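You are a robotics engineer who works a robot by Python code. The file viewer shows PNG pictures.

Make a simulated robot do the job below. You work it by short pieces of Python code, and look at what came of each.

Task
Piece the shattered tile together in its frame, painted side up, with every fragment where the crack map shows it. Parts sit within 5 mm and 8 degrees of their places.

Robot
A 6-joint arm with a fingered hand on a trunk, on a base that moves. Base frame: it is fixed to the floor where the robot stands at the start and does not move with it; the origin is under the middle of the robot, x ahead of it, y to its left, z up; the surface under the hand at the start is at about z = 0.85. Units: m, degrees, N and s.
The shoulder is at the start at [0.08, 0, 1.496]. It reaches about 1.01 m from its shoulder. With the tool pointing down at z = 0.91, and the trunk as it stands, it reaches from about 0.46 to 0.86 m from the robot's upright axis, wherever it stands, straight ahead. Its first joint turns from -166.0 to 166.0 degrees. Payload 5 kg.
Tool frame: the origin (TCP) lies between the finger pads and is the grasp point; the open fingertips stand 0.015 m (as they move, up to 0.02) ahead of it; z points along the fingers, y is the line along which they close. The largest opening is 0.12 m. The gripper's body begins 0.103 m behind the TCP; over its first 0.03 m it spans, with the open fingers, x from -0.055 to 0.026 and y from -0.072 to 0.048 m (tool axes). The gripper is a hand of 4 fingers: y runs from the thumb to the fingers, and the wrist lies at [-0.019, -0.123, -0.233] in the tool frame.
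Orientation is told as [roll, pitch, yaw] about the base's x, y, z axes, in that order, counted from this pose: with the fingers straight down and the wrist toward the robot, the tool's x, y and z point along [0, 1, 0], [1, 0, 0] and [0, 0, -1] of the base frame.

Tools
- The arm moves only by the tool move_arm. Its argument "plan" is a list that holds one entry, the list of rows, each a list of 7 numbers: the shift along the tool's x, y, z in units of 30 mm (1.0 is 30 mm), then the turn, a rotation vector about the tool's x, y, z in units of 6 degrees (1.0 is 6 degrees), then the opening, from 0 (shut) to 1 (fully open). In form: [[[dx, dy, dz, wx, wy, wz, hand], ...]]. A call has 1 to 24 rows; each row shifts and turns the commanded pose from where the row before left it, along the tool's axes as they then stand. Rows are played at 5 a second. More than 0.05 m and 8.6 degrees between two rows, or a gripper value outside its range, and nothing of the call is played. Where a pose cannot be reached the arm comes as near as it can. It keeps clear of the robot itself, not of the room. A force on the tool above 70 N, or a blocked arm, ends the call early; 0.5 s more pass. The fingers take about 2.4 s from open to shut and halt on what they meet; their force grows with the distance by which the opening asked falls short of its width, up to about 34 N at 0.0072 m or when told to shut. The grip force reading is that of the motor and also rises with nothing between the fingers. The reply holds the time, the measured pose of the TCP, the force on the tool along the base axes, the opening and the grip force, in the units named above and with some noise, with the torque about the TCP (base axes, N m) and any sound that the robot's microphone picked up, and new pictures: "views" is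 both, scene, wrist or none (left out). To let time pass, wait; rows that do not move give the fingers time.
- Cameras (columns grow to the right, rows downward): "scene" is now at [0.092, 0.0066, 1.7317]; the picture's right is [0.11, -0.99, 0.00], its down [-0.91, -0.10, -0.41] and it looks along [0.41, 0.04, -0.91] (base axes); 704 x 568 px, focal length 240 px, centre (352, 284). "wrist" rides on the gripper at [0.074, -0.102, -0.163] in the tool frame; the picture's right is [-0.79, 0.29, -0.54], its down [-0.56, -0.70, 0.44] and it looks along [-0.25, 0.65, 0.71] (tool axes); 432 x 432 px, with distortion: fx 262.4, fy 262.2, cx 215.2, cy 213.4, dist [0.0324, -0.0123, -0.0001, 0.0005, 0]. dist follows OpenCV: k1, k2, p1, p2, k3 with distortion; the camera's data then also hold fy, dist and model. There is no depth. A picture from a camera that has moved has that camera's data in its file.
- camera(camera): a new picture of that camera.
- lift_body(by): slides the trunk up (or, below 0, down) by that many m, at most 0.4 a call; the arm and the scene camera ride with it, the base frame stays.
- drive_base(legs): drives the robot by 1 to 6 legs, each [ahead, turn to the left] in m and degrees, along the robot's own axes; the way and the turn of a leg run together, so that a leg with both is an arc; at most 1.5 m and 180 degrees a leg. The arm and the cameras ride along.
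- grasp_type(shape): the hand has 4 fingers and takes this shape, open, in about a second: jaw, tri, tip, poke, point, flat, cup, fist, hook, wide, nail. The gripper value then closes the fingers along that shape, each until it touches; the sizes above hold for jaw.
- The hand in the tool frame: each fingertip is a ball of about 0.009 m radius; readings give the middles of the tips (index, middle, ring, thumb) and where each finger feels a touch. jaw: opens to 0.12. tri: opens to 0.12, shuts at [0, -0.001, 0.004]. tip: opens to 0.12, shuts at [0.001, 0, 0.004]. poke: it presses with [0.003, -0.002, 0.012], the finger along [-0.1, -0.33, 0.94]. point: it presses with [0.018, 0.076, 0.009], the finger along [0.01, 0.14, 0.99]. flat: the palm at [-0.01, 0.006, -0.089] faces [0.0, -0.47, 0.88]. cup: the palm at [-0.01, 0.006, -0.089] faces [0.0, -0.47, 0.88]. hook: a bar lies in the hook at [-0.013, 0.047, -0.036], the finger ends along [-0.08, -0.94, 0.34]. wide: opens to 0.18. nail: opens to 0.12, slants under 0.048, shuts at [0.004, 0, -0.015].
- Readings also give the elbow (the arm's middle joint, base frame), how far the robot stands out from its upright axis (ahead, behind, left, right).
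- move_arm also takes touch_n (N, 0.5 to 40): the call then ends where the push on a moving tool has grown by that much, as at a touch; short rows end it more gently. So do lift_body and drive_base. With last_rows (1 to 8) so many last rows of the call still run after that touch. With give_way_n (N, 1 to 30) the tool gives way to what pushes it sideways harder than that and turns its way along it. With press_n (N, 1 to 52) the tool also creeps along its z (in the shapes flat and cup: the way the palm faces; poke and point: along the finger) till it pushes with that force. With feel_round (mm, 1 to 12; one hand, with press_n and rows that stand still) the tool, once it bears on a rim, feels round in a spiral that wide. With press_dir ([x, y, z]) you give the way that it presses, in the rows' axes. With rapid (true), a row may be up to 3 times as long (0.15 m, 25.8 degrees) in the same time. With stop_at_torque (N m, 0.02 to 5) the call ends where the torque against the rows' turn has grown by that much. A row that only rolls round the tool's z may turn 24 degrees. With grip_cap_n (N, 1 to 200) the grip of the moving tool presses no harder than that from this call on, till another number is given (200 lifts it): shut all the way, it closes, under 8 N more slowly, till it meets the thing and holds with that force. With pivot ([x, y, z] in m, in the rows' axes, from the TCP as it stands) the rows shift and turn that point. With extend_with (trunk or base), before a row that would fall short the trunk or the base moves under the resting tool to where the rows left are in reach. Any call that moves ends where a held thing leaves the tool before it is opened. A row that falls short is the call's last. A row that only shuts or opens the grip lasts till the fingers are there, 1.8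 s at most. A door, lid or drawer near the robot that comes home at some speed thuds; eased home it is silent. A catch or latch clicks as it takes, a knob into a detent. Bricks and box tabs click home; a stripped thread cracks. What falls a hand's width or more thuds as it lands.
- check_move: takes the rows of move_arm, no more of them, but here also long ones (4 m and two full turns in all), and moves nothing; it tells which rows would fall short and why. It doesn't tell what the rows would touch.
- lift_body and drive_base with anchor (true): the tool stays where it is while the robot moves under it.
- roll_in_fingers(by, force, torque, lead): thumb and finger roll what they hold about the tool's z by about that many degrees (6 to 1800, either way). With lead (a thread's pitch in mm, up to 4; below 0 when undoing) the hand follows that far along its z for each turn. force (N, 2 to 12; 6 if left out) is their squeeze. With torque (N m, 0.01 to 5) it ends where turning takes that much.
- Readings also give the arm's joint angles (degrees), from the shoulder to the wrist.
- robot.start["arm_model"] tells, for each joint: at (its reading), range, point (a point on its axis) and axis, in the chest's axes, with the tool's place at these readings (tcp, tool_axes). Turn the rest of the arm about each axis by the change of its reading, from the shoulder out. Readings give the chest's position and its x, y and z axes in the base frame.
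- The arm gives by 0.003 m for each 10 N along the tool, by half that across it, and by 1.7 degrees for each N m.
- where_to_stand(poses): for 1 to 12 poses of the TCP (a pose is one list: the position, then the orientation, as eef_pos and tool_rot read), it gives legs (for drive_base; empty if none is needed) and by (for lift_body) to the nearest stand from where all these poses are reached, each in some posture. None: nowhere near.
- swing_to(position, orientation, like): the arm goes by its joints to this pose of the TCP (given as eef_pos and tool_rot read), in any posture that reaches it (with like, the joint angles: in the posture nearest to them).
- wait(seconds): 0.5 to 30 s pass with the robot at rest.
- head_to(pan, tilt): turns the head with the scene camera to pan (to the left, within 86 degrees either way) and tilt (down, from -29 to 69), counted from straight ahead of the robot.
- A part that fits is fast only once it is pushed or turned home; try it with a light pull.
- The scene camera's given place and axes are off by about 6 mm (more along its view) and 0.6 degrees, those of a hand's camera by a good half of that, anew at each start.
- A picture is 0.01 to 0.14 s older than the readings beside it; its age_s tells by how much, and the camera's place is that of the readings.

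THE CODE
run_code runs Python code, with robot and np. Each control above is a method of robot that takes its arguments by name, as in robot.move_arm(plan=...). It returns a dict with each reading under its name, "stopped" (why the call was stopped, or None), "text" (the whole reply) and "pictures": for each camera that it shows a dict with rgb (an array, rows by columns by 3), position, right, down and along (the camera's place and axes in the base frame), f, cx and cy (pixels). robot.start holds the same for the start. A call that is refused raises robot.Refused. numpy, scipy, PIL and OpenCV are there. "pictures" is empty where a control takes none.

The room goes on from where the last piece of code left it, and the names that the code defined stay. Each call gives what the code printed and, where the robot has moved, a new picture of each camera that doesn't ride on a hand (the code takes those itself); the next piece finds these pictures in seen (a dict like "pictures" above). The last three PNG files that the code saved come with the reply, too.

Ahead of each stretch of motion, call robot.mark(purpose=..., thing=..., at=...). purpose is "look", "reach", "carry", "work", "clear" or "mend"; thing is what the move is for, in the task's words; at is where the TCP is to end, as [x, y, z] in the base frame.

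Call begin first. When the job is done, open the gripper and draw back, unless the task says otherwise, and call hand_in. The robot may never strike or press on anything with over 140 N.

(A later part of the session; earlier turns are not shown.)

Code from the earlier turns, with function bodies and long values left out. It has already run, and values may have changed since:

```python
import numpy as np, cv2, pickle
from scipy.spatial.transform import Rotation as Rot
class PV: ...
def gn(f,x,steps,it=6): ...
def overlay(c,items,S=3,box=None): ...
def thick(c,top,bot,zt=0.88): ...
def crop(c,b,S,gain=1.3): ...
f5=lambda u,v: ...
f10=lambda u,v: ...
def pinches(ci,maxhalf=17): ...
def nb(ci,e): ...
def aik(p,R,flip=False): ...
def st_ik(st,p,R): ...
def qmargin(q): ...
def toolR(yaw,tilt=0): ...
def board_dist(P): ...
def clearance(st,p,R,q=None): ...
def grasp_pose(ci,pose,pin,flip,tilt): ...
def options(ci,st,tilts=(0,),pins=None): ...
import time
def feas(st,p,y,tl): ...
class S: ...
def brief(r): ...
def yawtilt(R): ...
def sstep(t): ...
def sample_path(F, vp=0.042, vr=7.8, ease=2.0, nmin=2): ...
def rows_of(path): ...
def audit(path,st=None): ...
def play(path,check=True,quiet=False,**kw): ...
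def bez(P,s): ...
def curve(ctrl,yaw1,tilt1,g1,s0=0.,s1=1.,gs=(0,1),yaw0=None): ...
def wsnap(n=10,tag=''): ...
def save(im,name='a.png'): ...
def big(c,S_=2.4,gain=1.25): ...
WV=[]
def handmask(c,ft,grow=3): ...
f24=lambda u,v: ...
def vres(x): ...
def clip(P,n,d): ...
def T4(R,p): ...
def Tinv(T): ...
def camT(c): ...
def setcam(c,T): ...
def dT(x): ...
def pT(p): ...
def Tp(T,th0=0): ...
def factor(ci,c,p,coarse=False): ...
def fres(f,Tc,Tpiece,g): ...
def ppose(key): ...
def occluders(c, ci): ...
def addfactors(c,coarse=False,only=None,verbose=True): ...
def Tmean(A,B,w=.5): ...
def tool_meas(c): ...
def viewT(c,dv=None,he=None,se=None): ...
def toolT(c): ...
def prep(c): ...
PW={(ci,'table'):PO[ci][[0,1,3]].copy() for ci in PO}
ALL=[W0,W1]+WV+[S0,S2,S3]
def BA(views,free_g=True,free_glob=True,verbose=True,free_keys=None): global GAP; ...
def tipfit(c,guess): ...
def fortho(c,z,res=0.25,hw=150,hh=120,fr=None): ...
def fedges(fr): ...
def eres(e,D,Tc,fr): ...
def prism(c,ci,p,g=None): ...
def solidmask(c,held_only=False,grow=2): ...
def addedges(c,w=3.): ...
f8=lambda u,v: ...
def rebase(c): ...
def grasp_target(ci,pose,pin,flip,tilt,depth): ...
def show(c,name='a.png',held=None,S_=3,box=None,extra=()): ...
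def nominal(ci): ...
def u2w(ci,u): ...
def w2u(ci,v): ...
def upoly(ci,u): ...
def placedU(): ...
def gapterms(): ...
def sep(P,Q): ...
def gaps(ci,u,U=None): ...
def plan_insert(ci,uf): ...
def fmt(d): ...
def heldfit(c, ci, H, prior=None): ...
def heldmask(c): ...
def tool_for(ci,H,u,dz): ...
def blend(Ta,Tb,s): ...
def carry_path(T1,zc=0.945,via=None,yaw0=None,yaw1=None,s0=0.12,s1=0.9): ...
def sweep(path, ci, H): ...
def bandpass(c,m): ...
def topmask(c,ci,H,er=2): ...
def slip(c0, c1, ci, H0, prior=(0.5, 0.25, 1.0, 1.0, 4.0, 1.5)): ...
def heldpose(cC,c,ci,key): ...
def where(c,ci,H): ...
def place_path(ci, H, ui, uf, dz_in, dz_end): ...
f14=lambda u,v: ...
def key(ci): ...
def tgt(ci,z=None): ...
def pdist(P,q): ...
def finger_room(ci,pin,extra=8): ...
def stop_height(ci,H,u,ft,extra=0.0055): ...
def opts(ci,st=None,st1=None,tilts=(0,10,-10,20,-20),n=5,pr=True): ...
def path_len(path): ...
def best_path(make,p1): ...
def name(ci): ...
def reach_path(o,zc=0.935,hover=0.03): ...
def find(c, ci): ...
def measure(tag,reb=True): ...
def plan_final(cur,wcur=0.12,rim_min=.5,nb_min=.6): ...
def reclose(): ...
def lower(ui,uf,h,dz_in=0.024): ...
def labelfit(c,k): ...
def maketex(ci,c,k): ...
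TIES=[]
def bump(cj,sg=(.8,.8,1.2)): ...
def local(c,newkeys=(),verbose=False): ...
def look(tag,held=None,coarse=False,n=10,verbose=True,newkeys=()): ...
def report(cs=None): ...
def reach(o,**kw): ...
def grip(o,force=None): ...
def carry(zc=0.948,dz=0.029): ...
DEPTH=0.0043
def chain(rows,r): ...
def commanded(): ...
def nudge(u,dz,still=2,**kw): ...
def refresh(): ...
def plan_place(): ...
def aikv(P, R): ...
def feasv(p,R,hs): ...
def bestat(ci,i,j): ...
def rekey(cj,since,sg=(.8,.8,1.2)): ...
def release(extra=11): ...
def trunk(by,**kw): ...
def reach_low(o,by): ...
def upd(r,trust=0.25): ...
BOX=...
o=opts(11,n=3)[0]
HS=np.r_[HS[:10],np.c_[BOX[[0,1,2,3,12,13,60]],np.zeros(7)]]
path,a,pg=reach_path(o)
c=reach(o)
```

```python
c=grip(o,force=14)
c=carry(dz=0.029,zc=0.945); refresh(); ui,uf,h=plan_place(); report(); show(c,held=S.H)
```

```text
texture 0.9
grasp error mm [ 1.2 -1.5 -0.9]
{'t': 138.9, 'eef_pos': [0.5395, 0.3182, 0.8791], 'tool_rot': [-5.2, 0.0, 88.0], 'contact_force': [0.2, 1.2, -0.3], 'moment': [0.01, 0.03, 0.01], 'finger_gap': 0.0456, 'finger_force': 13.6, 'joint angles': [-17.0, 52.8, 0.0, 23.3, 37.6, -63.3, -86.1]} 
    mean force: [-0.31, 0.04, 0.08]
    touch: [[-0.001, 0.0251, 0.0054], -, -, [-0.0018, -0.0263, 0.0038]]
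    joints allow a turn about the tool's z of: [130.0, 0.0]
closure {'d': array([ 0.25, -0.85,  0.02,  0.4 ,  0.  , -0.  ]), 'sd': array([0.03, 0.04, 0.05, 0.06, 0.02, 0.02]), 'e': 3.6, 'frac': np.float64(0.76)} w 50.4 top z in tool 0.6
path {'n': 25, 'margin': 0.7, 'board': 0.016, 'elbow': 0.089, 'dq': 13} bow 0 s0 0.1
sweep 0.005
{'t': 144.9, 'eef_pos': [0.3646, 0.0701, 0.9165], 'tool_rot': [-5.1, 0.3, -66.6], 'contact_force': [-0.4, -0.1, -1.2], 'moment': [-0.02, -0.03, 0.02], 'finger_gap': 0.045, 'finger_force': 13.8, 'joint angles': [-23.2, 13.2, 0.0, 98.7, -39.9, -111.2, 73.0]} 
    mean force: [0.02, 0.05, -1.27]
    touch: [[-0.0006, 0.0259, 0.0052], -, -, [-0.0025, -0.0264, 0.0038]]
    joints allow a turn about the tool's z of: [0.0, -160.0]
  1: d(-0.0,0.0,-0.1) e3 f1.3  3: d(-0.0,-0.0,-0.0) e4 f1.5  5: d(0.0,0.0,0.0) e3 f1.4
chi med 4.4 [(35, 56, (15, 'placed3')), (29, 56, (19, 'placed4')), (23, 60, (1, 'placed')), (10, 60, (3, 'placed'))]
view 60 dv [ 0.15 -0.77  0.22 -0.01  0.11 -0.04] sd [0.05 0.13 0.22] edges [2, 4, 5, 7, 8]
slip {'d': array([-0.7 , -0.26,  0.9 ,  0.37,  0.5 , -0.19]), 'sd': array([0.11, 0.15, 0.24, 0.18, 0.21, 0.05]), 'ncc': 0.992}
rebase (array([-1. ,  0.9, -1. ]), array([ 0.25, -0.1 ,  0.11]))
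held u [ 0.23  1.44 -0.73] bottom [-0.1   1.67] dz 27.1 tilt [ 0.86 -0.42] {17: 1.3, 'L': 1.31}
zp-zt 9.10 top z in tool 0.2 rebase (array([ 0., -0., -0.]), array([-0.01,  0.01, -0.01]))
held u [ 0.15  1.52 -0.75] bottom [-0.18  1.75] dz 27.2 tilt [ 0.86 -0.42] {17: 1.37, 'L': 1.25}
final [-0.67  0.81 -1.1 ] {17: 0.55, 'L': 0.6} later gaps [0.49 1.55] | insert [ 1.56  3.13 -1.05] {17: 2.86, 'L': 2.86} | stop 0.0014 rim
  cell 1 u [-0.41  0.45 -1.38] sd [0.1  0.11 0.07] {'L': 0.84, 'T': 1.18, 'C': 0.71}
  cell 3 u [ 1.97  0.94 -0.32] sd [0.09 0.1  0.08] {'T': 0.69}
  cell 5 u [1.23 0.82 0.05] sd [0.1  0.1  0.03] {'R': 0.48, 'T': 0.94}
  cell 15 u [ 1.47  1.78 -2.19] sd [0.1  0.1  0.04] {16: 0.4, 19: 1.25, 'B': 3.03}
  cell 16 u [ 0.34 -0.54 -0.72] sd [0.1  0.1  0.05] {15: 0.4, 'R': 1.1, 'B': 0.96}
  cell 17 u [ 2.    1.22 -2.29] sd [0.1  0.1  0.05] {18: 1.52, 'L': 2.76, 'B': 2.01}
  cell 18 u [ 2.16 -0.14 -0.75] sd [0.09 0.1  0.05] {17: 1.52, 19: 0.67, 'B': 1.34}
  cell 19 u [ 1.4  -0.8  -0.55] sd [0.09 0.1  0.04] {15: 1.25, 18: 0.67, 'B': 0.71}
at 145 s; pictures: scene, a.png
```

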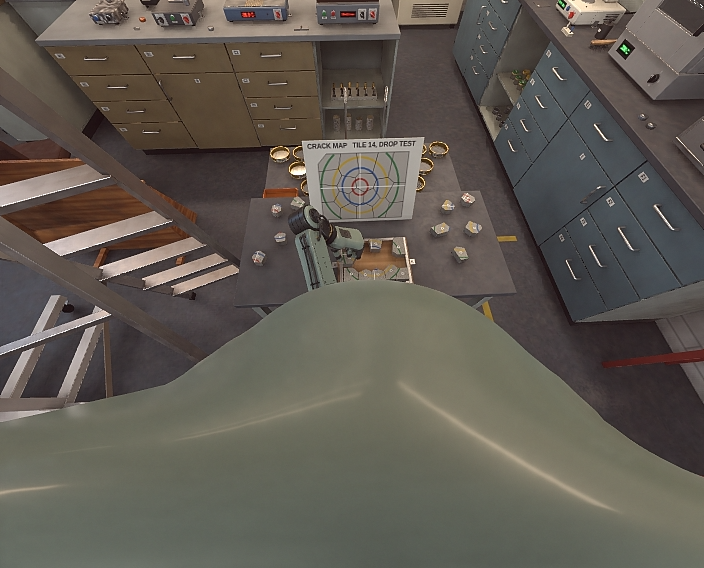

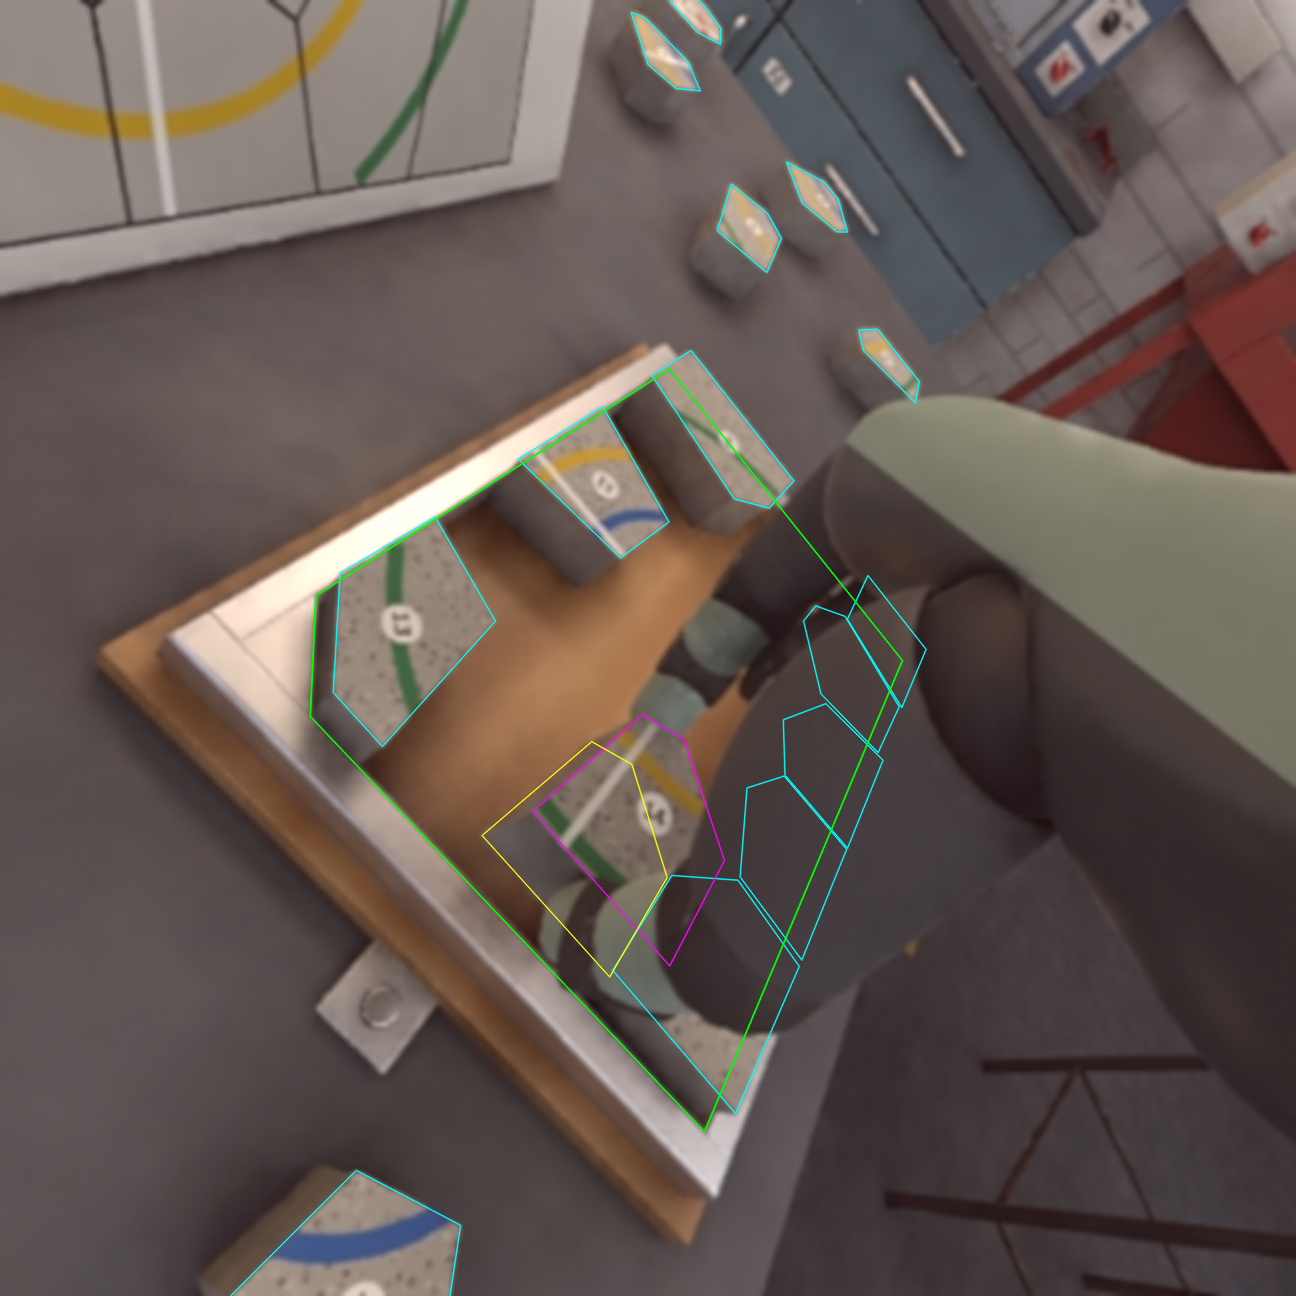

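```python
uf=np.array([-0.5,-1.4,0.]); print(stop_height(11,S.H,uf,np.array(S.r['fingertips'])))
ci=11; path=place_path(ci,S.H,ui,ui+(np.array([0,1.2,-.5])-ui)*0.8,0.013,0.002)
for s in (.5,1,1,1):
    T=tool_for(ci,S.H,np.array([.3,1.5,-.6])*(1-s)+uf*s,0.0016); path.append((T[:3,3],T[:3,:3],S.g))
print(audit(path)); robot.mark(purpose='carry',thing=name(ci),at=path[-1][0].tolist())
r=play(path,touch_n=5); bump(17,(1.5,2,3)); bump(18,(.5,.5,1))
c=measure('down11',reb=False); report([17,18]); show(c,held=S.H,S_=6,box=(130,200,300,400))
```

```text
(np.float64(0.001381824208281035), 'rim')
{'n': 10, 'margin': 1.7, 'board': 0.175, 'elbow': 0.091, 'dq': 1}
{'t': 147.1, 'eef_pos': [0.362, 0.0707, 0.8911], 'tool_rot': [-6.1, -0.3, -65.9], 'contact_force': [0.8, 0.3, -0.6], 'moment': [0.01, 0.01, 0.01], 'finger_gap': 0.045, 'finger_force': 13.6, 'joint angles': [-23.7, 12.3, 0.0, 95.5, -39.8, -108.6, 74.8]} 
    mean force: [0.44, 0.33, -1.62]
    touch: [[-0.0006, 0.0257, 0.0044], -, -, [-0.0021, -0.0275, 0.0042]]
    joints allow a turn about the tool's z of: [10.0, -170.0]
  1: d(-0.0,-0.0,-0.1) e3 f1.3  3: d(0.0,-0.0,0.0) e4 f1.4  5: d(0.0,0.0,-0.1) e3 f1.4
chi med 2.8 [(35, 56, (15, 'placed3')), (23, 61, (1, 'placed')), (21, 60, (1, 'placed')), (14, 56, (19, 'placed4'))]
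view 61 dv [-1.03 -0.16 -0.07 -0.07  0.05 -0.02] sd [0.03 0.14 0.19] edges [4, 5, 7, 8]
slip {'d': array([-0.69, -0.19,  0.88,  0.36,  0.7 , -0.15]), 'sd': array([0.12, 0.15, 0.25, 0.19, 0.22, 0.05]), 'ncc': 0.992}
held u [-0.3  -1.81 -0.11] bottom [-0.31 -1.84] dz 2.8 tilt [0.   0.09] {17: -2.43, 'L': 1.4}
  cell 17 u [ 2.    1.22 -2.29] sd [1.5 2.  3. ] {18: 1.52, 'L': 2.76, 'B': 2.01}
  cell 18 u [ 2.16 -0.14 -0.75] sd [0.5 0.5 1. ] {17: 1.52, 19: 0.67, 'B': 1.34}
at 147 s; pictures: scene, a.png
```

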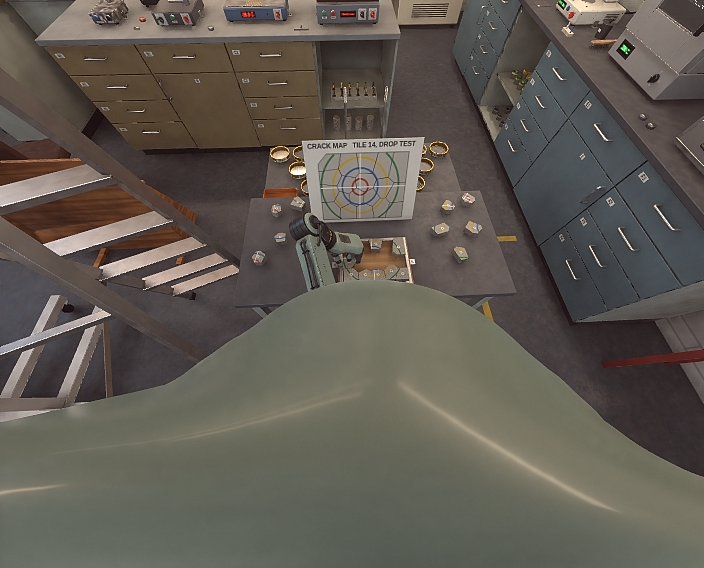

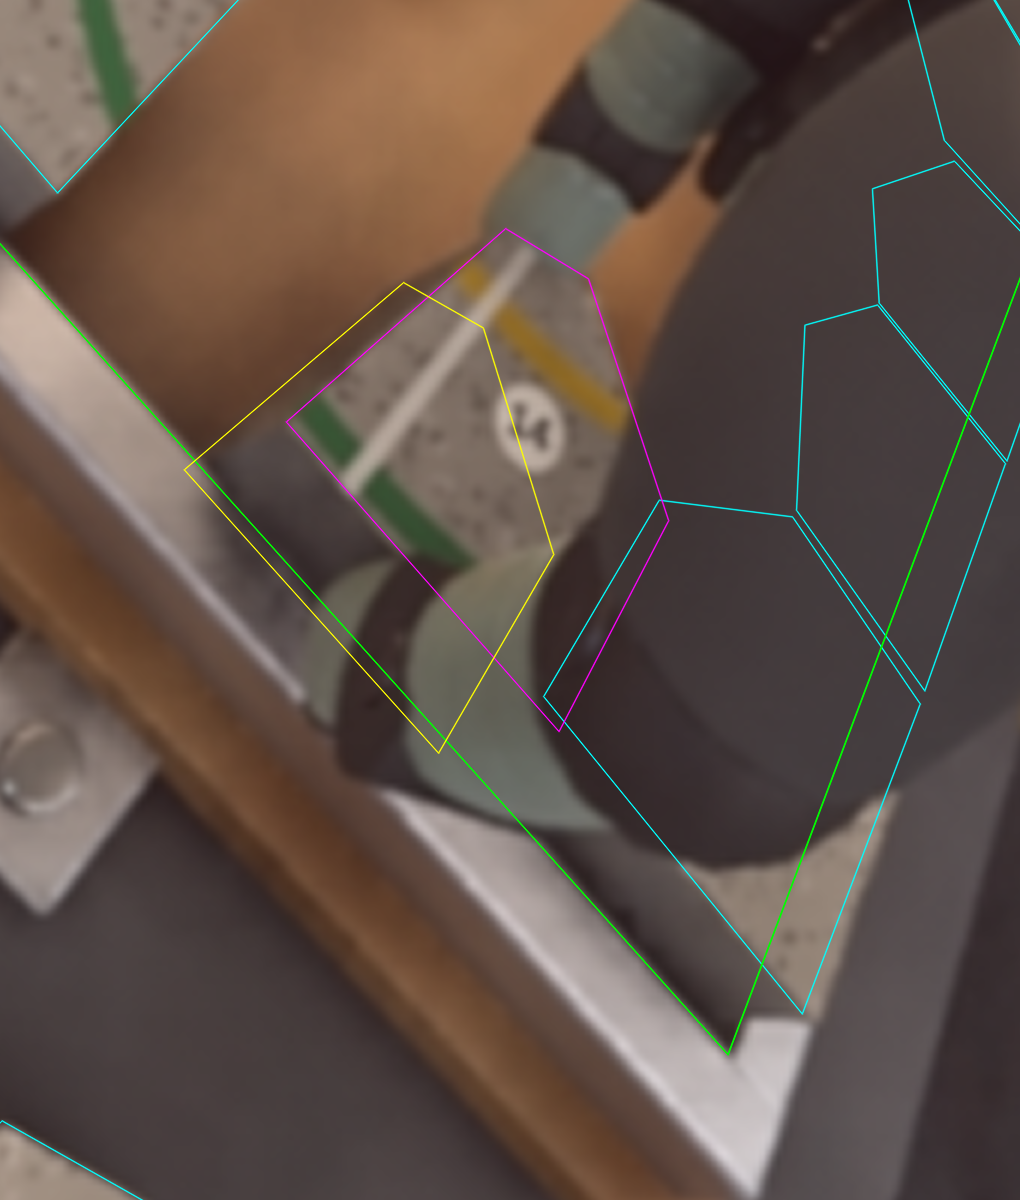

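```python
PW[key(17)]=u2w(17,np.array([2.0,-0.3,-0.1])); TIES.pop(-2); PW[(17,'placedguess')]=PW[key(17)].copy(); TIES.append(((17,'placedguess'),key(17),np.array([1.,.6,1.])))
c=release()
os_=opts(6,n=4)
```

```text
{'t': 148.7, 'eef_pos': [0.362, 0.0707, 0.891], 'tool_rot': [-6.1, -0.3, -65.9], 'contact_force': [0.3, 0.6, -0.1], 'moment': [0.01, 0.02, 0.0], 'finger_gap': 0.0618, 'finger_force': 0.2, 'joint angles': [-23.7, 12.3, 0.0, 95.5, -39.8, -108.6, 74.8]} 
    mean force: [-0.04, 0.3, -0.49]
    joints allow a turn about the tool's z of: [10.0, -170.0]
  1: d(-0.0,-0.0,-0.1) e3 f1.3  3: d(0.0,-0.0,0.1) e4 f1.4  5: d(0.0,0.0,-0.0) e3 f1.4  11: d(-0.0,0.0,-0.0) e3 f0.8
chi med 2.0 [(36, 56, (15, 'placed3')), (23, 61, (1, 'placed')), (20, 60, (1, 'placed')), (19, 62, (1, 'placed'))]
view 62 dv [-1.07 -0.16 -0.21 -0.05  0.03 -0.03] sd [0.03 0.12 0.15] edges [4, 5, 7, 8]
fit shift on release [-0.09  0.08 -0.06]
  cell 11 u [-0.38 -1.73 -0.17] sd [0.08 0.07 0.08] {17: 0.09, 'L': 1.3}
  cell 17 u [ 2.  -0.3 -0.1] sd [1.28 1.   1.56] {11: 0.09, 18: 1.39, 'L': 3.71, 'B': 1.43}
6 0 c3.5 nb[2, 0] dev13 off-6 mg7 w58 tl0 34>-68 m26,6 board0.143 room0.051
6 1 c3.6 nb[2, 0] dev17 off-4 mg8 w59 tl0 38>-64 m21,8 board0.143 room0.051
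6 2 c3.7 nb[2, 0] dev13 off-6 mg7 w58 tl5 34>-68 m14,9 board0.145 room0.051
6 3 c3.7 nb[2, 0] dev13 off-6 mg7 w58 tl-5 34>-68 m28,3 board0.137 room0.051
at 149 s; pictures: scene
```

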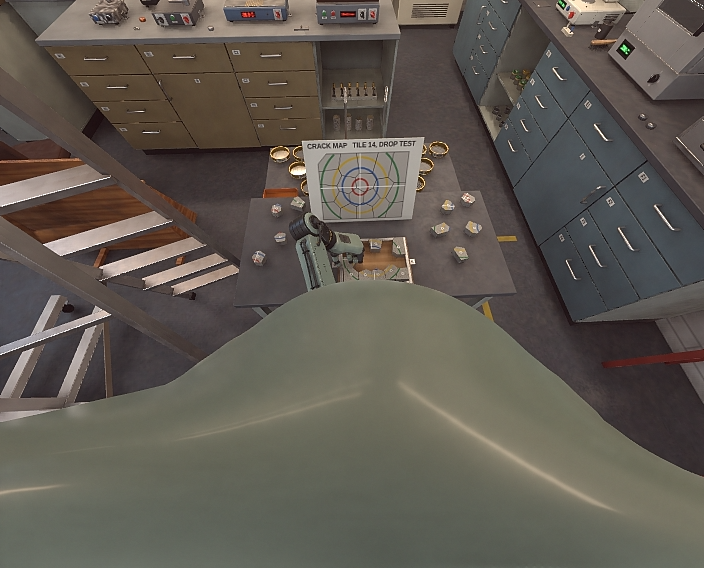

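```python
def pre_stop(o,u=None):
    ci=o['ci']; pg,yg=grasp_target(ci,ppose(key(ci)),o['pin'],o['flip'],o['tilt'],DEPTH); H=Tinv(T4(toolR(yg,o['tilt']),pg))@pT(ppose(key(ci)))
    w=o['pin']['w']/2000+.007; ft=np.array([[0,w,.005],[0,0,0],[0,0,0],[0,-w,.004]])
    return stop_height(ci,H,plan_final(ci)[0] if u is None else u,ft)
for o in os_[:3]: print(pre_stop(o))
o=os_[0]
c=reach(o); show(c)
```

```text
(np.float64(0.0010999999999998789), 'rim')
(np.float64(0.0010999999999998789), 'rim')
(np.float64(0.0011019026509540009), 'rim')
path {'n': 17, 'margin': 2.0, 'board': 0.164, 'elbow': 0.08, 'dq': 12} bow 0 s0 0.1
  3: d(0.0,0.1,-0.3) e4 f0.3  4: d(0.0,0.0,-0.1) e4 f0.7  5: d(0.0,0.0,-0.0) e3 f1.3  6: d(0.0,0.0,0.0) e5 f1.1
chi med 2.0 [(36, 56, (15, 'placed3')), (23, 61, (1, 'placed')), (20, 60, (1, 'placed')), (19, 62, (1, 'placed'))]
view 63 dv [-0.13 -1.69  0.44  0.07 -0.01  0.03] sd [0.16 0.15 0.15] edges [1, 6, 7]
rebase (array([-2.8, -2.1,  0.1]), array([-0.08,  0.02, -0.05]))
at 153 s; pictures: scene, a.png
```

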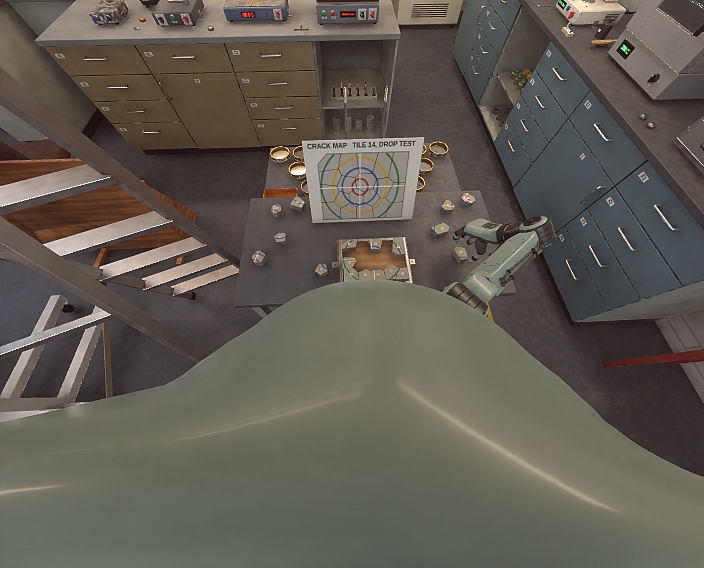

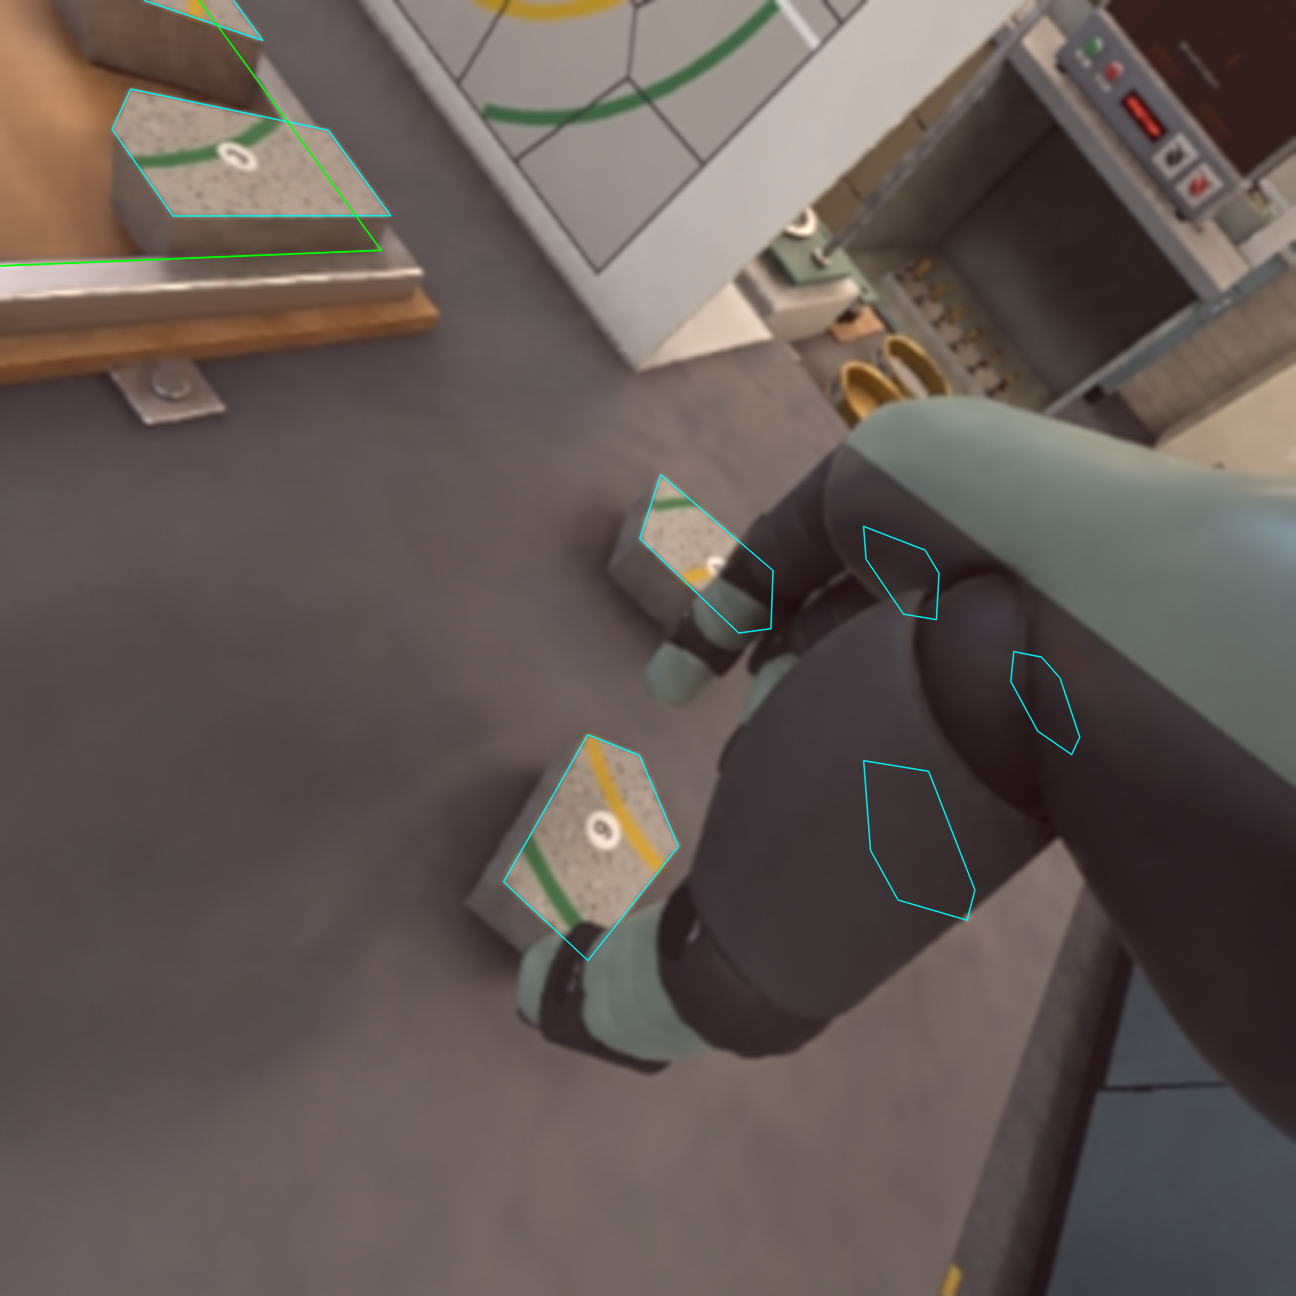

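```python
c=grip(o,force=14)
c=carry(dz=0.030,zc=0.948); refresh(); ui,uf,h=plan_place(); show(c,held=S.H)
```

```text
texture 1.07
grasp error mm [ 0.6 -1.2  1.1]
{'t': 155.6, 'eef_pos': [0.4492, -0.3476, 0.8796], 'tool_rot': [0.0, 0.0, 34.7], 'contact_force': [0.5, 0.1, 0.1], 'moment': [0.01, -0.02, 0.02], 'finger_gap': 0.0533, 'finger_force': 13.7, 'joint angles': [43.1, 41.2, 0.0, 46.2, 36.6, -80.4, -81.8]} 
    mean force: [-0.09, 0.13, 0.23]
    touch: [[-0.0011, 0.0279, 0.0053], -, -, [-0.0013, -0.0295, 0.0032]]
    joints allow a turn about the tool's z of: [160.0, -10.0]
closure {'d': array([ 0.37, -0.05, -0.01,  0.1 , -0.  ,  0.  ]), 'sd': array([0.04, 0.04, 0.05, 0.16, 0.02, 0.02]), 'e': 3.8, 'frac': np.float64(0.77)} w 58.0 top z in tool 0.4
path {'n': 18, 'margin': 5.2, 'board': 0.152, 'elbow': 0.083, 'dq': 12} bow 0 s0 0.1
sweep 0.006
{'t': 159.7, 'eef_pos': [0.4044, 0.0726, 0.9192], 'tool_rot': [0.0, 0.2, -68.7], 'contact_force': [0.2, -0.8, -1.4], 'moment': [0.0, 0.02, 0.02], 'finger_gap': 0.0532, 'finger_force': 14.0, 'joint angles': [-21.8, 16.2, 0.0, 94.8, -38.8, -107.0, 77.4]} 
    mean force: [0.11, 0.18, -1.91]
    touch: [[-0.001, 0.0288, 0.0054], -, -, [-0.001, -0.0299, 0.003]]
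    joints allow a turn about the tool's z of: [10.0, -170.0]
  1: d(0.2,-0.0,0.5) e4 f1.3  3: d(0.1,0.1,0.0) e5 f1.1  4: d(0.0,-0.1,-0.4) e5 f1.7  5: d(-0.2,-0.0,0.2) e3 f0.7  17: d(0.0,0.0,-0.0) e3 f0.9
chi med 1.7 [(47, 66, (1, 'placed')), (40, 66, (3, 'placed')), (19, 62, (1, 'placed')), (10, 62, (3, 'placed'))]
view 66 dv [-0.18 -0.03  0.55  0.    0.08 -0.05] sd [0.07 0.15 0.22] edges [2, 4, 5, 7, 8]
slip {'d': array([0.33, 0.26, 0.3 , 0.55, 0.77, 1.19]), 'sd': array([0.14, 0.19, 0.3 , 0.22, 0.29, 0.16]), 'ncc': 0.987}
rebase (array([-0.2,  2. ,  0.5]), array([ 0.14, -0.14,  0.  ]))
held u [-0.87 -0.02 -1.63] bottom [-1.21  0.32] dz 30.4 tilt [ 0.94 -0.68] {1: 1.55, 11: 2.92, 'L': 0.1}
zp-zt 9.08 top z in tool 0.7 rebase (array([0.1, 0. , 0. ]), array([ 0.  ,  0.  , -0.01]))
held u [-0.91  0.08 -1.78] bottom [-1.27  0.38] dz 30.5 tilt [ 0.98 -0.57] {1: 1.52, 11: 2.86, 'L': -0.01}
final [-0.91  0.46 -0.28] {1: 1.11, 11: 3.49, 'L': 0.76} later gaps [0.49 1.66] | insert [ 1.48 -0.62 -0.48] {1: 2.56, 11: 2.67, 'L': 3.1} | stop 0.0011 rim
at 160 s; pictures: scene, a.png
```

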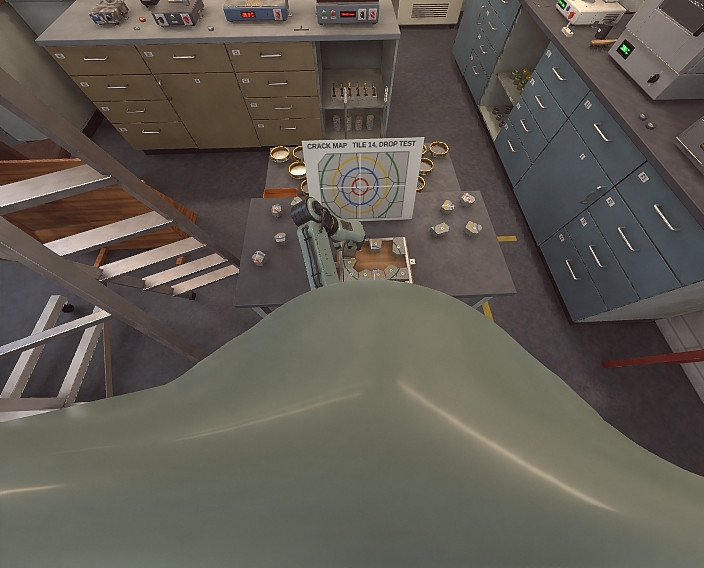

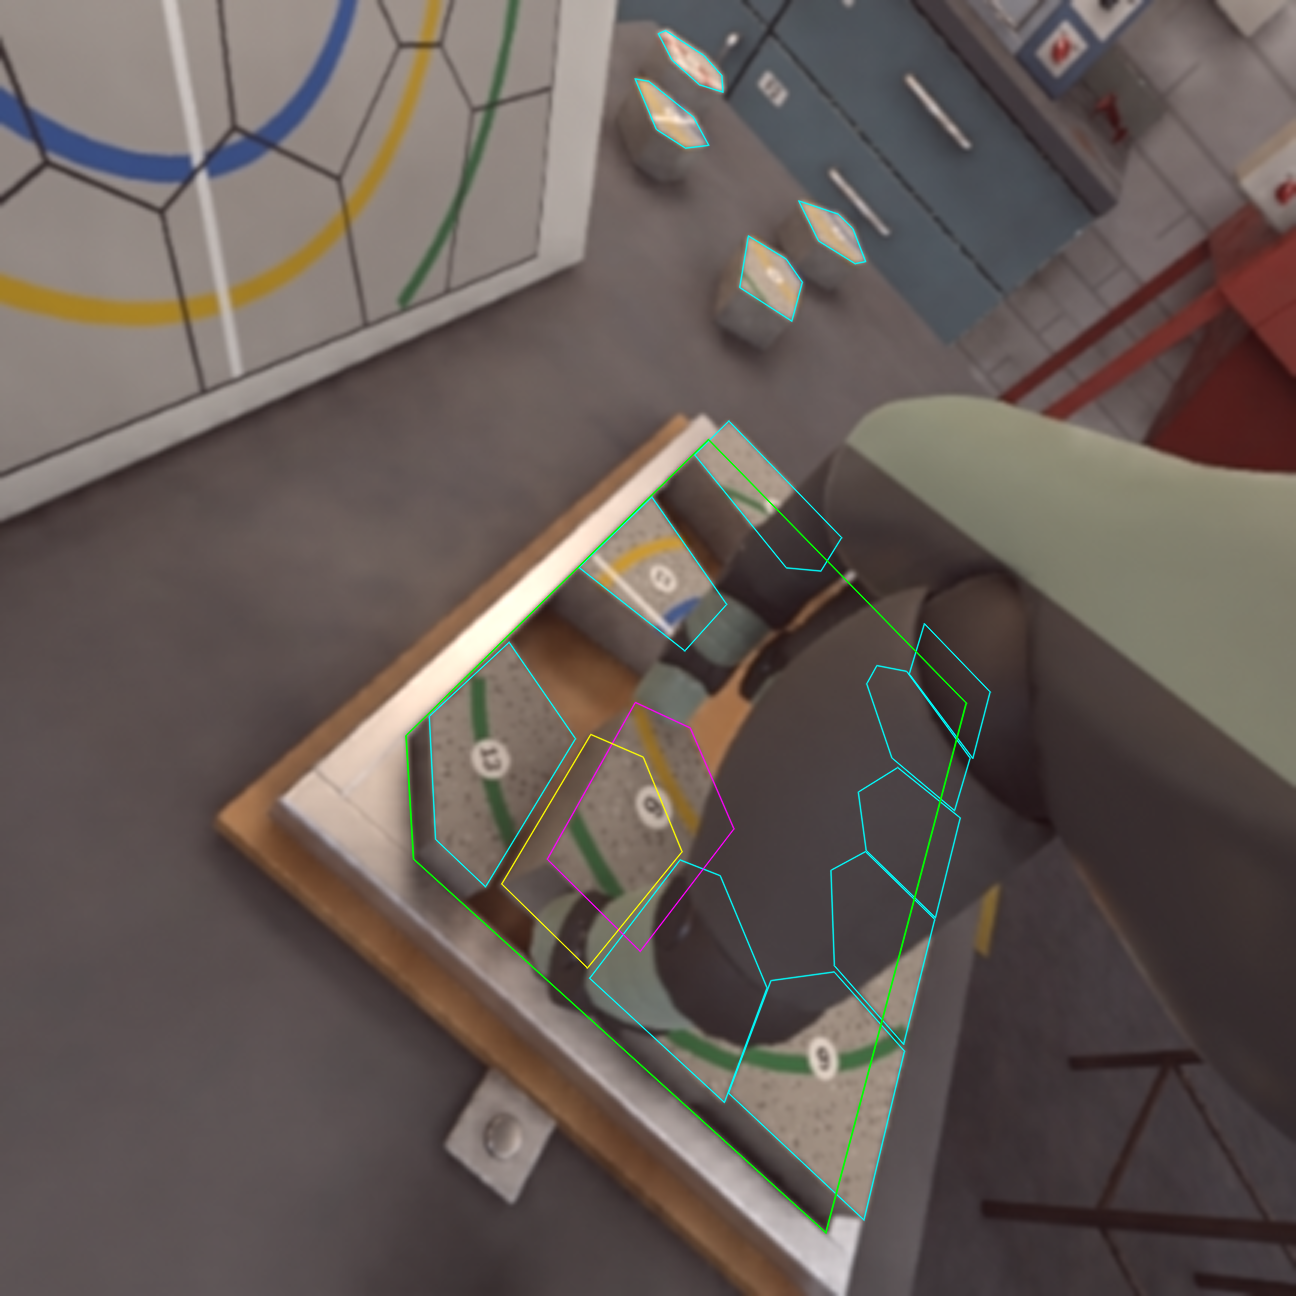

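```python
ft=np.array(S.r['fingertips']); um=np.array([0.1,0.2,-0.3])
for u in (ui,um,uf): print(stop_height(6,S.H,u,ft),fmt(gaps(6,u)))
def seq(ci,steps,still=2):
    path=[]
    for u,dz in steps: T=tool_for(ci,S.H,np.array(u,float),dz); path.append((T[:3,3],T[:3,:3],S.g))
    return path+[path[-1]]*still
def go(ci,steps,touch=3.5,tag='down'):
    path=seq(ci,steps); a=audit(path); assert a['margin']>-2.5,a
    robot.mark(purpose='carry',thing=name(ci),at=path[-1][0].tolist()); r=play(path,touch_n=touch)
    return measure(tag+str(ci),reb=False)
c=go(6,[(ui,.027),(ui,.0225),((ui+um)/2,.0185),(um,.0145),(um,.010),((um+uf)/2,.0055),(uf,.0012)])
```

```text
(np.float64(0.0011334518957636375), 'rim') {1: 2.56, 11: 2.67, 'L': 3.1}
(np.float64(0.0011334518957636375), 'rim') {1: 1.5, 11: 3.36, 'L': 1.76}
(np.float64(0.0011334518957636375), 'rim') {1: 1.11, 11: 3.49, 'L': 0.76}
{'t': 161.7, 'eef_pos': [0.4049, 0.0723, 0.8896], 'tool_rot': [-0.8, -0.6, -67.1], 'contact_force': [1.2, -0.7, -2.1], 'moment': [0.0, 0.0, -0.01], 'finger_gap': 0.0532, 'finger_force': 13.9, 'joint angles': [-21.9, 15.3, 0.0, 90.8, -38.7, -102.8, 78.8]} 
    mean force: [-0.21, -0.38, -1.43]
    touch: [[-0.001, 0.0283, 0.0043], -, -, [-0.0005, -0.0297, 0.0032]]
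    joints allow a turn about the tool's z of: [20.0, -180.0]
  1: d(0.1,-0.1,0.2) e3 f1.0  3: d(0.2,0.1,0.3) e6 f0.9  5: d(-0.4,0.3,-0.7) e3 f0.6  17: d(0.0,0.0,-0.0) e3 f1.0  18: d(-0.0,0.1,-0.1) e3 f0.5
chi med 2.0 [(51, 66, (1, 'placed')), (40, 66, (3, 'placed')), (40, 67, (1, 'placed')), (35, 67, (3, 'placed'))]
view 67 dv [-0.22  0.59  0.38 -0.12  0.04 -0.05] sd [0.07 0.13 0.17] edges [2, 7, 8]
slip {'d': array([ 0.32,  0.22,  0.25,  0.72, -0.03,  1.36]), 'sd': array([0.15, 0.2 , 0.31, 0.24, 0.32, 0.16]), 'ncc': 0.985}
held u [ 0.95  0.72 -0.2 ] bottom [1.03 0.47] dz 0.8 tilt [-0.29  0.57] {1: 1.31, 11: 3.78, 'L': 2.71}
at 162 s; pictures: scene
```

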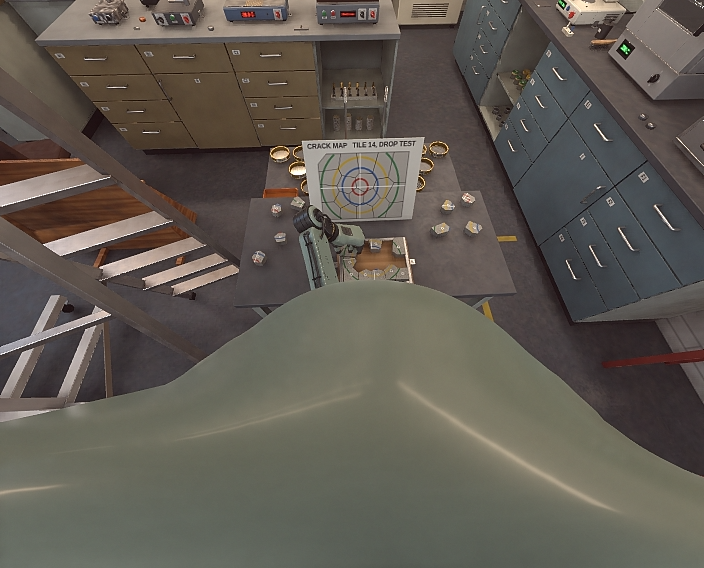

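```python
c=nudge(uf+[0.2,-0.3,0],0.0008)
for c in WV[35:]:
    T=toolT(c); off=np.array([0,0,-0.05 if c['id']>=44 else 0])
    print('%-13s'%c['tag'],np.round((T[:3,3]-c['cT'][:3,3]-off)*1000,1),np.round(np.degrees(Rot.from_matrix(T[:3,:3]@c['cT'][:3,:3].T).as_rotvec()),2),'yaw %.0f'%yawtilt(T[:3,:3])[0])
```

```text
{'t': 162.4, 'eef_pos': [0.4038, 0.0715, 0.8902], 'tool_rot': [-0.2, -0.2, -67.1], 'contact_force': [0.0, -0.3, -1.0], 'moment': [0.01, -0.02, 0.0], 'finger_gap': 0.053, 'finger_force': 14.5, 'joint angles': [-22.0, 14.8, 0.0, 91.7, -38.4, -102.7, 79.1]} 
    mean force: [-0.27, -0.44, -1.14]
    touch: [[-0.0008, 0.0281, 0.0051], -, -, [-0.0007, -0.0304, 0.0035]]
    joints allow a turn about the tool's z of: [20.0, -180.0]
  1: d(0.3,-0.1,0.5) e4 f1.1  3: d(0.1,0.1,0.6) e5 f0.9  5: d(-0.4,-0.0,-0.2) e3 f0.6  17: d(0.0,-0.0,-0.0) e3 f1.0  18: d(-0.0,0.0,0.1) e3 f0.4
chi med 2.3 [(115, 68, (1, 'placed')), (51, 66, (1, 'placed')), (40, 66, (3, 'placed')), (40, 67, (1, 'placed'))]
view 68 dv [-0.71 -0.99  0.98 -0.11  0.15 -0.04] sd [0.09 0.12 0.15] edges [2, 7, 8]
slip {'d': array([0.35, 0.26, 0.25, 0.64, 0.77, 1.33]), 'sd': array([0.15, 0.2 , 0.31, 0.24, 0.32, 0.16]), 'ncc': 0.984}
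held u [-0.08 -1.13 -0.2 ] bottom [-0.24 -0.8 ] dz 1.5 tilt [ 0.49 -0.73] {1: 2.4, 11: 2.36, 'L': 1.45}
hoverplace17  [-0.9  1.6  0.7] [ 0.12 -0.2   0.15] yaw -87
down17        [-0.8  0.5 -0.5] [0.29 0.08 0.28] yaw -87
released17    [-1.6  0.5 -0.4] [0.29 0.09 0.24] yaw -87
hover5        [-1.3  0.6 -0.1] [ 0.14 -0.09  0.04] yaw -22
at5           [-2.2  0.2 -0.4] [ 0.1  -0.06 -0.22] yaw -22
closed5       [-2.3  0.1 -0.2] [ 0.22 -0.04 -0.18] yaw -22
hoverplace5   [-0.8 -0.5 -1.9] [-0.11  0.2  -0.2 ] yaw 94
down5         [-1.  -0.3 -0.9] [ 0.05  0.28 -0.2 ] yaw 94
released5     [-0.9 -0.6 -0.3] [-0.    0.17 -0.22] yaw 94
hover1        [ 0.  -0.8 -0.6] [ 0.06  0.24 -0.22] yaw 101
at1           [-0.8 -0.  -0.5] [ 0.11  0.32 -0.18] yaw 101
closed1       [-1.   0.7 -1.3] [ 0.01  0.4  -0.19] yaw 101
hoverplace1   [-0.9 -0.5 -0.6] [0.21 0.22 0.18] yaw 9
down1         [-1.3 -0.4 -0.3] [ 0.13  0.25 -0.14] yaw 7
released1     [-1.4 -0.3 -0.4] [ 0.13  0.23 -0.1 ] yaw 7
hover3        [-0.2  0.  -0.1] [ 0.25  0.24 -0.29] yaw -80
at3           [-1.4 -0.8 -1.2] [ 0.19  0.18 -0.04] yaw -79
closed3       [-1.6  0.5 -1.5] [0.19 0.16 0.  ] yaw -79
hoverplace3   [-0.4 -0.7 -0.7] [ 0.07  0.12 -0.12] yaw 96
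down3         [-0.8  0.3 -0.8] [-0.06 -0.02 -0.14] yaw 96
nudge3        [-1.  -0.2 -1.1] [-0.14  0.11 -0.03] yaw 96
released3     [-1.  -0.4 -0.9] [-0.13  0.11 -0.04] yaw 96
hover11       [-1.8  0.5  0.8] [-0.08  0.2   0.17] yaw 88
at11          [-0.8 -1.  -0. ] [-0.15  0.05  0.29] yaw 88
closed11      [-0.9 -1.2  0.5] [-0.2  -0.06  0.21] yaw 88
hoverplace11  [-1.4  0.2 -0.4] [ 0.17 -0.18  0.21] yaw -67
down11        [-1.7  0.   0.7] [0.09 0.09 0.15] yaw -66
released11    [-1.6  0.   0.8] [0.11 0.11 0.16] yaw -66
hover6        [-2.6 -1.1 -0.5] [ 0.05 -0.08  0.15] yaw 35
at6           [-1.9 -2.2  0.6] [-0.07 -0.1  -0.01] yaw 35
closed6       [-1.9 -1.7 -0.7] [-0.11 -0.01  0.02] yaw 35
hoverplace6   [-2.2  0.6 -0.7] [ 0.05 -0.17  0.02] yaw -69
down6         [-1.6 -1.1 -1.1] [-0.07 -0.26  0.13] yaw -67
nudge6        [-2.8 -1.8 -0.2] [ 0.2  -0.23  0.18] yaw -67
at 162 s; pictures: scene
```

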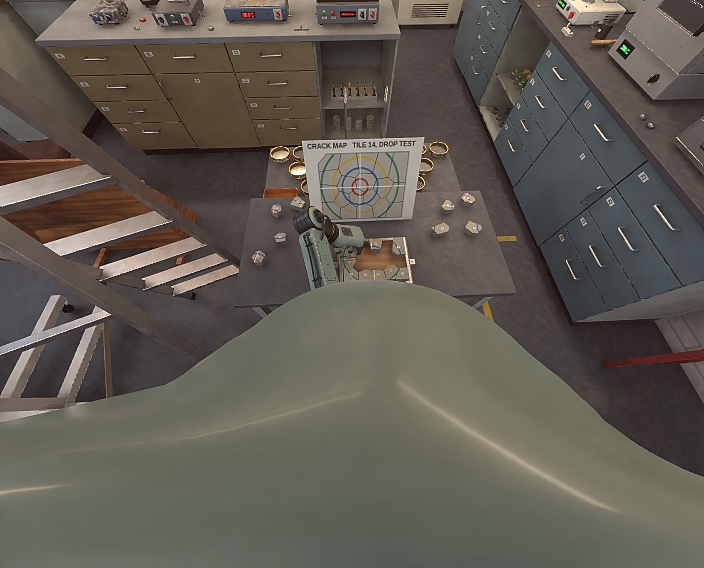

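```python
s3=open('lib3.py').read()
s3=s3.replace("""            for cj in NB[ci]:
                if cj and stt.get(cj,'').startswith('placed'):
                    e=NB[ci].index(cj); s.w0*=""","""            for e,cj in enumerate(NB[ci]):
                away=(poseR(p)@np.r_[s.N[e],0])@(C-pw(ci,p,POLY[ci][e]))<0.03
                if (cj and stt.get(cj,'').startswith('placed')) or (cj==0 and away):
                    s.w0*=""")
open('lib3.py','w').write(s3); exec(s3)
c=release()
t0=time.time()
for c in WV[53:]:
    ks=[k[0] for k in c['F'] if k[1].startswith('placed')]
    if ks: addfactors(c,only=ks,verbose=False)
BA(ALL); print(time.time()-t0); report()
for ci in (4,12,14,2): 
    for o in opts(ci,n=2)[:2]: print(pre_stop(o))
```

```text
{'t': 164.0, 'eef_pos': [0.4039, 0.0745, 0.8916], 'tool_rot': [-0.3, -0.2, -67.1], 'contact_force': [-0.1, 0.4, 0.7], 'moment': [0.01, 0.03, -0.01], 'finger_gap': 0.0677, 'finger_force': 0.0, 'joint angles': [-22.1, 14.9, 0.0, 91.6, -38.4, -102.7, 79.2]} 
    mean force: [0.07, -0.54, -0.51]
    joints allow a turn about the tool's z of: [20.0, -180.0]
  1: d(0.0,-0.0,-0.0) e3 f1.1  3: d(0.0,-0.1,0.4) e5 f0.7  5: d(0.1,-0.9,2.4) e4 f0.4  6: d(-0.0,-0.0,-0.0) e4 f0.7  17: d(-0.0,-0.0,0.0) e4 f0.9  18: d(-0.3,-0.3,0.2) e6 f0.3
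chi med 3.8 [(114, 68, (1, 'placed')), (52, 66, (1, 'placed')), (40, 66, (3, 'placed')), (39, 67, (1, 'placed'))]
view 69 dv [-0.56  0.57  1.14 -0.08  0.21  0.  ] sd [0.13 0.15 0.15] edges [2, 7, 8]
fit shift on release [-0.79  0.42  0.25]
  cell 6 u [-0.88 -0.71  0.05] sd [0.13 0.11 0.16] {1: 2.15, 11: 2.27, 'L': 0.85}
  cell 11 u [-0.38 -1.65 -0.19] sd [0.8 0.8 1.2] {6: 2.27, 17: -0.25, 'L': 1.28}
  cell 1 u [-0.31  0.6  -1.59] sd [0.13 0.1  0.1 ] {6: 2.15, 'L': 0.86, 'T': 1.01, 'C': 0.6}
he [ 1.41  4.15  2.51  0.38  0.13 -0.01] [0.35 0.29 0.46 0.02 0.02 0.02] 
se [-1.91  3.08 17.39  0.38  0.07 -0.23] zt,zp,g [8.7808e+02 8.8726e+02 7.3000e-01] [0.62 0.62 0.  ] 
fr [381.63, -23.0, -80.76, 872.36, 120.96, 91.06, 10.82, 24.53] [0.09 0.09 0.03 0.63 0.05 0.05 0.05 0.2 ]
chi med 3.0 [(40, 69, (18, 'placed5')), (37, 53, (19, 'placed4')), (36, 55, (19, 'placed4')), (33, 54, (19, 'placed4'))]
29.755157947540283
  cell 1 u [-0.39  0.6  -1.62] sd [0.15 0.13 0.09] {6: 2.07, 'L': 0.72, 'T': 1.02, 'C': 0.49}
  cell 3 u [ 1.91  0.92 -0.26] sd [0.09 0.09 0.06] {'T': 0.76}
  cell 5 u [1.18 0.77 0.04] sd [0.09 0.09 0.03] {'R': 0.49, 'T': 1.01}
  cell 6 u [-1.   -0.64  0.01] sd [0.16 0.14 0.18] {1: 2.07, 11: 2.31, 'L': 0.69}
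  cell 11 u [-0.36 -1.66 -0.2 ] sd [0.81 0.81 1.2 ] {6: 2.31, 17: -0.6, 'L': 1.24}
  cell 15 u [ 1.43  1.79 -2.2 ] sd [0.09 0.09 0.04] {16: 0.36, 19: 1.12, 'B': 3.05}
  cell 16 u [ 0.29 -0.54 -0.74] sd [0.1  0.09 0.05] {15: 0.36, 'R': 1.08, 'B': 0.98}
  cell 17 u [ 1.63  0.27 -0.59] sd [0.17 0.19 0.08] {11: -0.6, 18: 1.88, 'L': 3.07, 'B': 1.81}
  cell 18 u [ 2.15 -0.15 -0.97] sd [0.15 0.17 0.36] {17: 1.88, 19: 0.61, 'B': 1.25}
  cell 19 u [ 1.43 -0.76 -0.48] sd [0.09 0.09 0.05] {15: 1.12, 18: 0.61, 'B': 0.8}
4 0 c0.1 nb[5, 3] dev3 off0 mg24 w42 tl0 27>-93 m4,4 board0.082 room0.066
4 1 c0.4 nb[5, 3] dev3 off0 mg24 w42 tl-5 27>-93 m19,2 board0.078 room0.066
(np.float64(0.014599999999999946), 5)
(np.float64(0.01459885840942754), 5)
12 0 c2.6 nb[17, 7] dev15 off3 mg8 w42 tl0 -17>-22 m12,9 board0.172 room0.173
12 1 c2.7 nb[17, 7] dev15 off3 mg8 w42 tl5 -17>-22 m10,8 board0.174 room0.173
(np.float64(0.013799999999999923), 17)
(np.float64(0.013801902650954156), 17)
14 0 c1.9 nb[19, 9] dev13 off-2 mg9 w41 tl0 -67>-29 m7,11 board0.094 room0.049
14 1 c2.0 nb[19, 9] dev13 off-2 mg9 w41 tl5 -67>-29 m12,10 board0.097 room0.049
(np.float64(0.013799999999999923), 19)
(np.float64(0.013801902650954156), 19)
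2 0 c4.5 nb[6, 3] dev12 off-4 mg7 w51 tl-20 -7>-59 m6,5 board0.093 room0.078
2 1 c4.8 nb[6, 3] dev8 off-6 mg7 w50 tl-20 -11>-63 m5,3 board0.086 room0.080
(np.float64(0.014581907786235804), 3)
(np.float64(0.014581907786235804), 3)
at 164 s; pictures: scene
```

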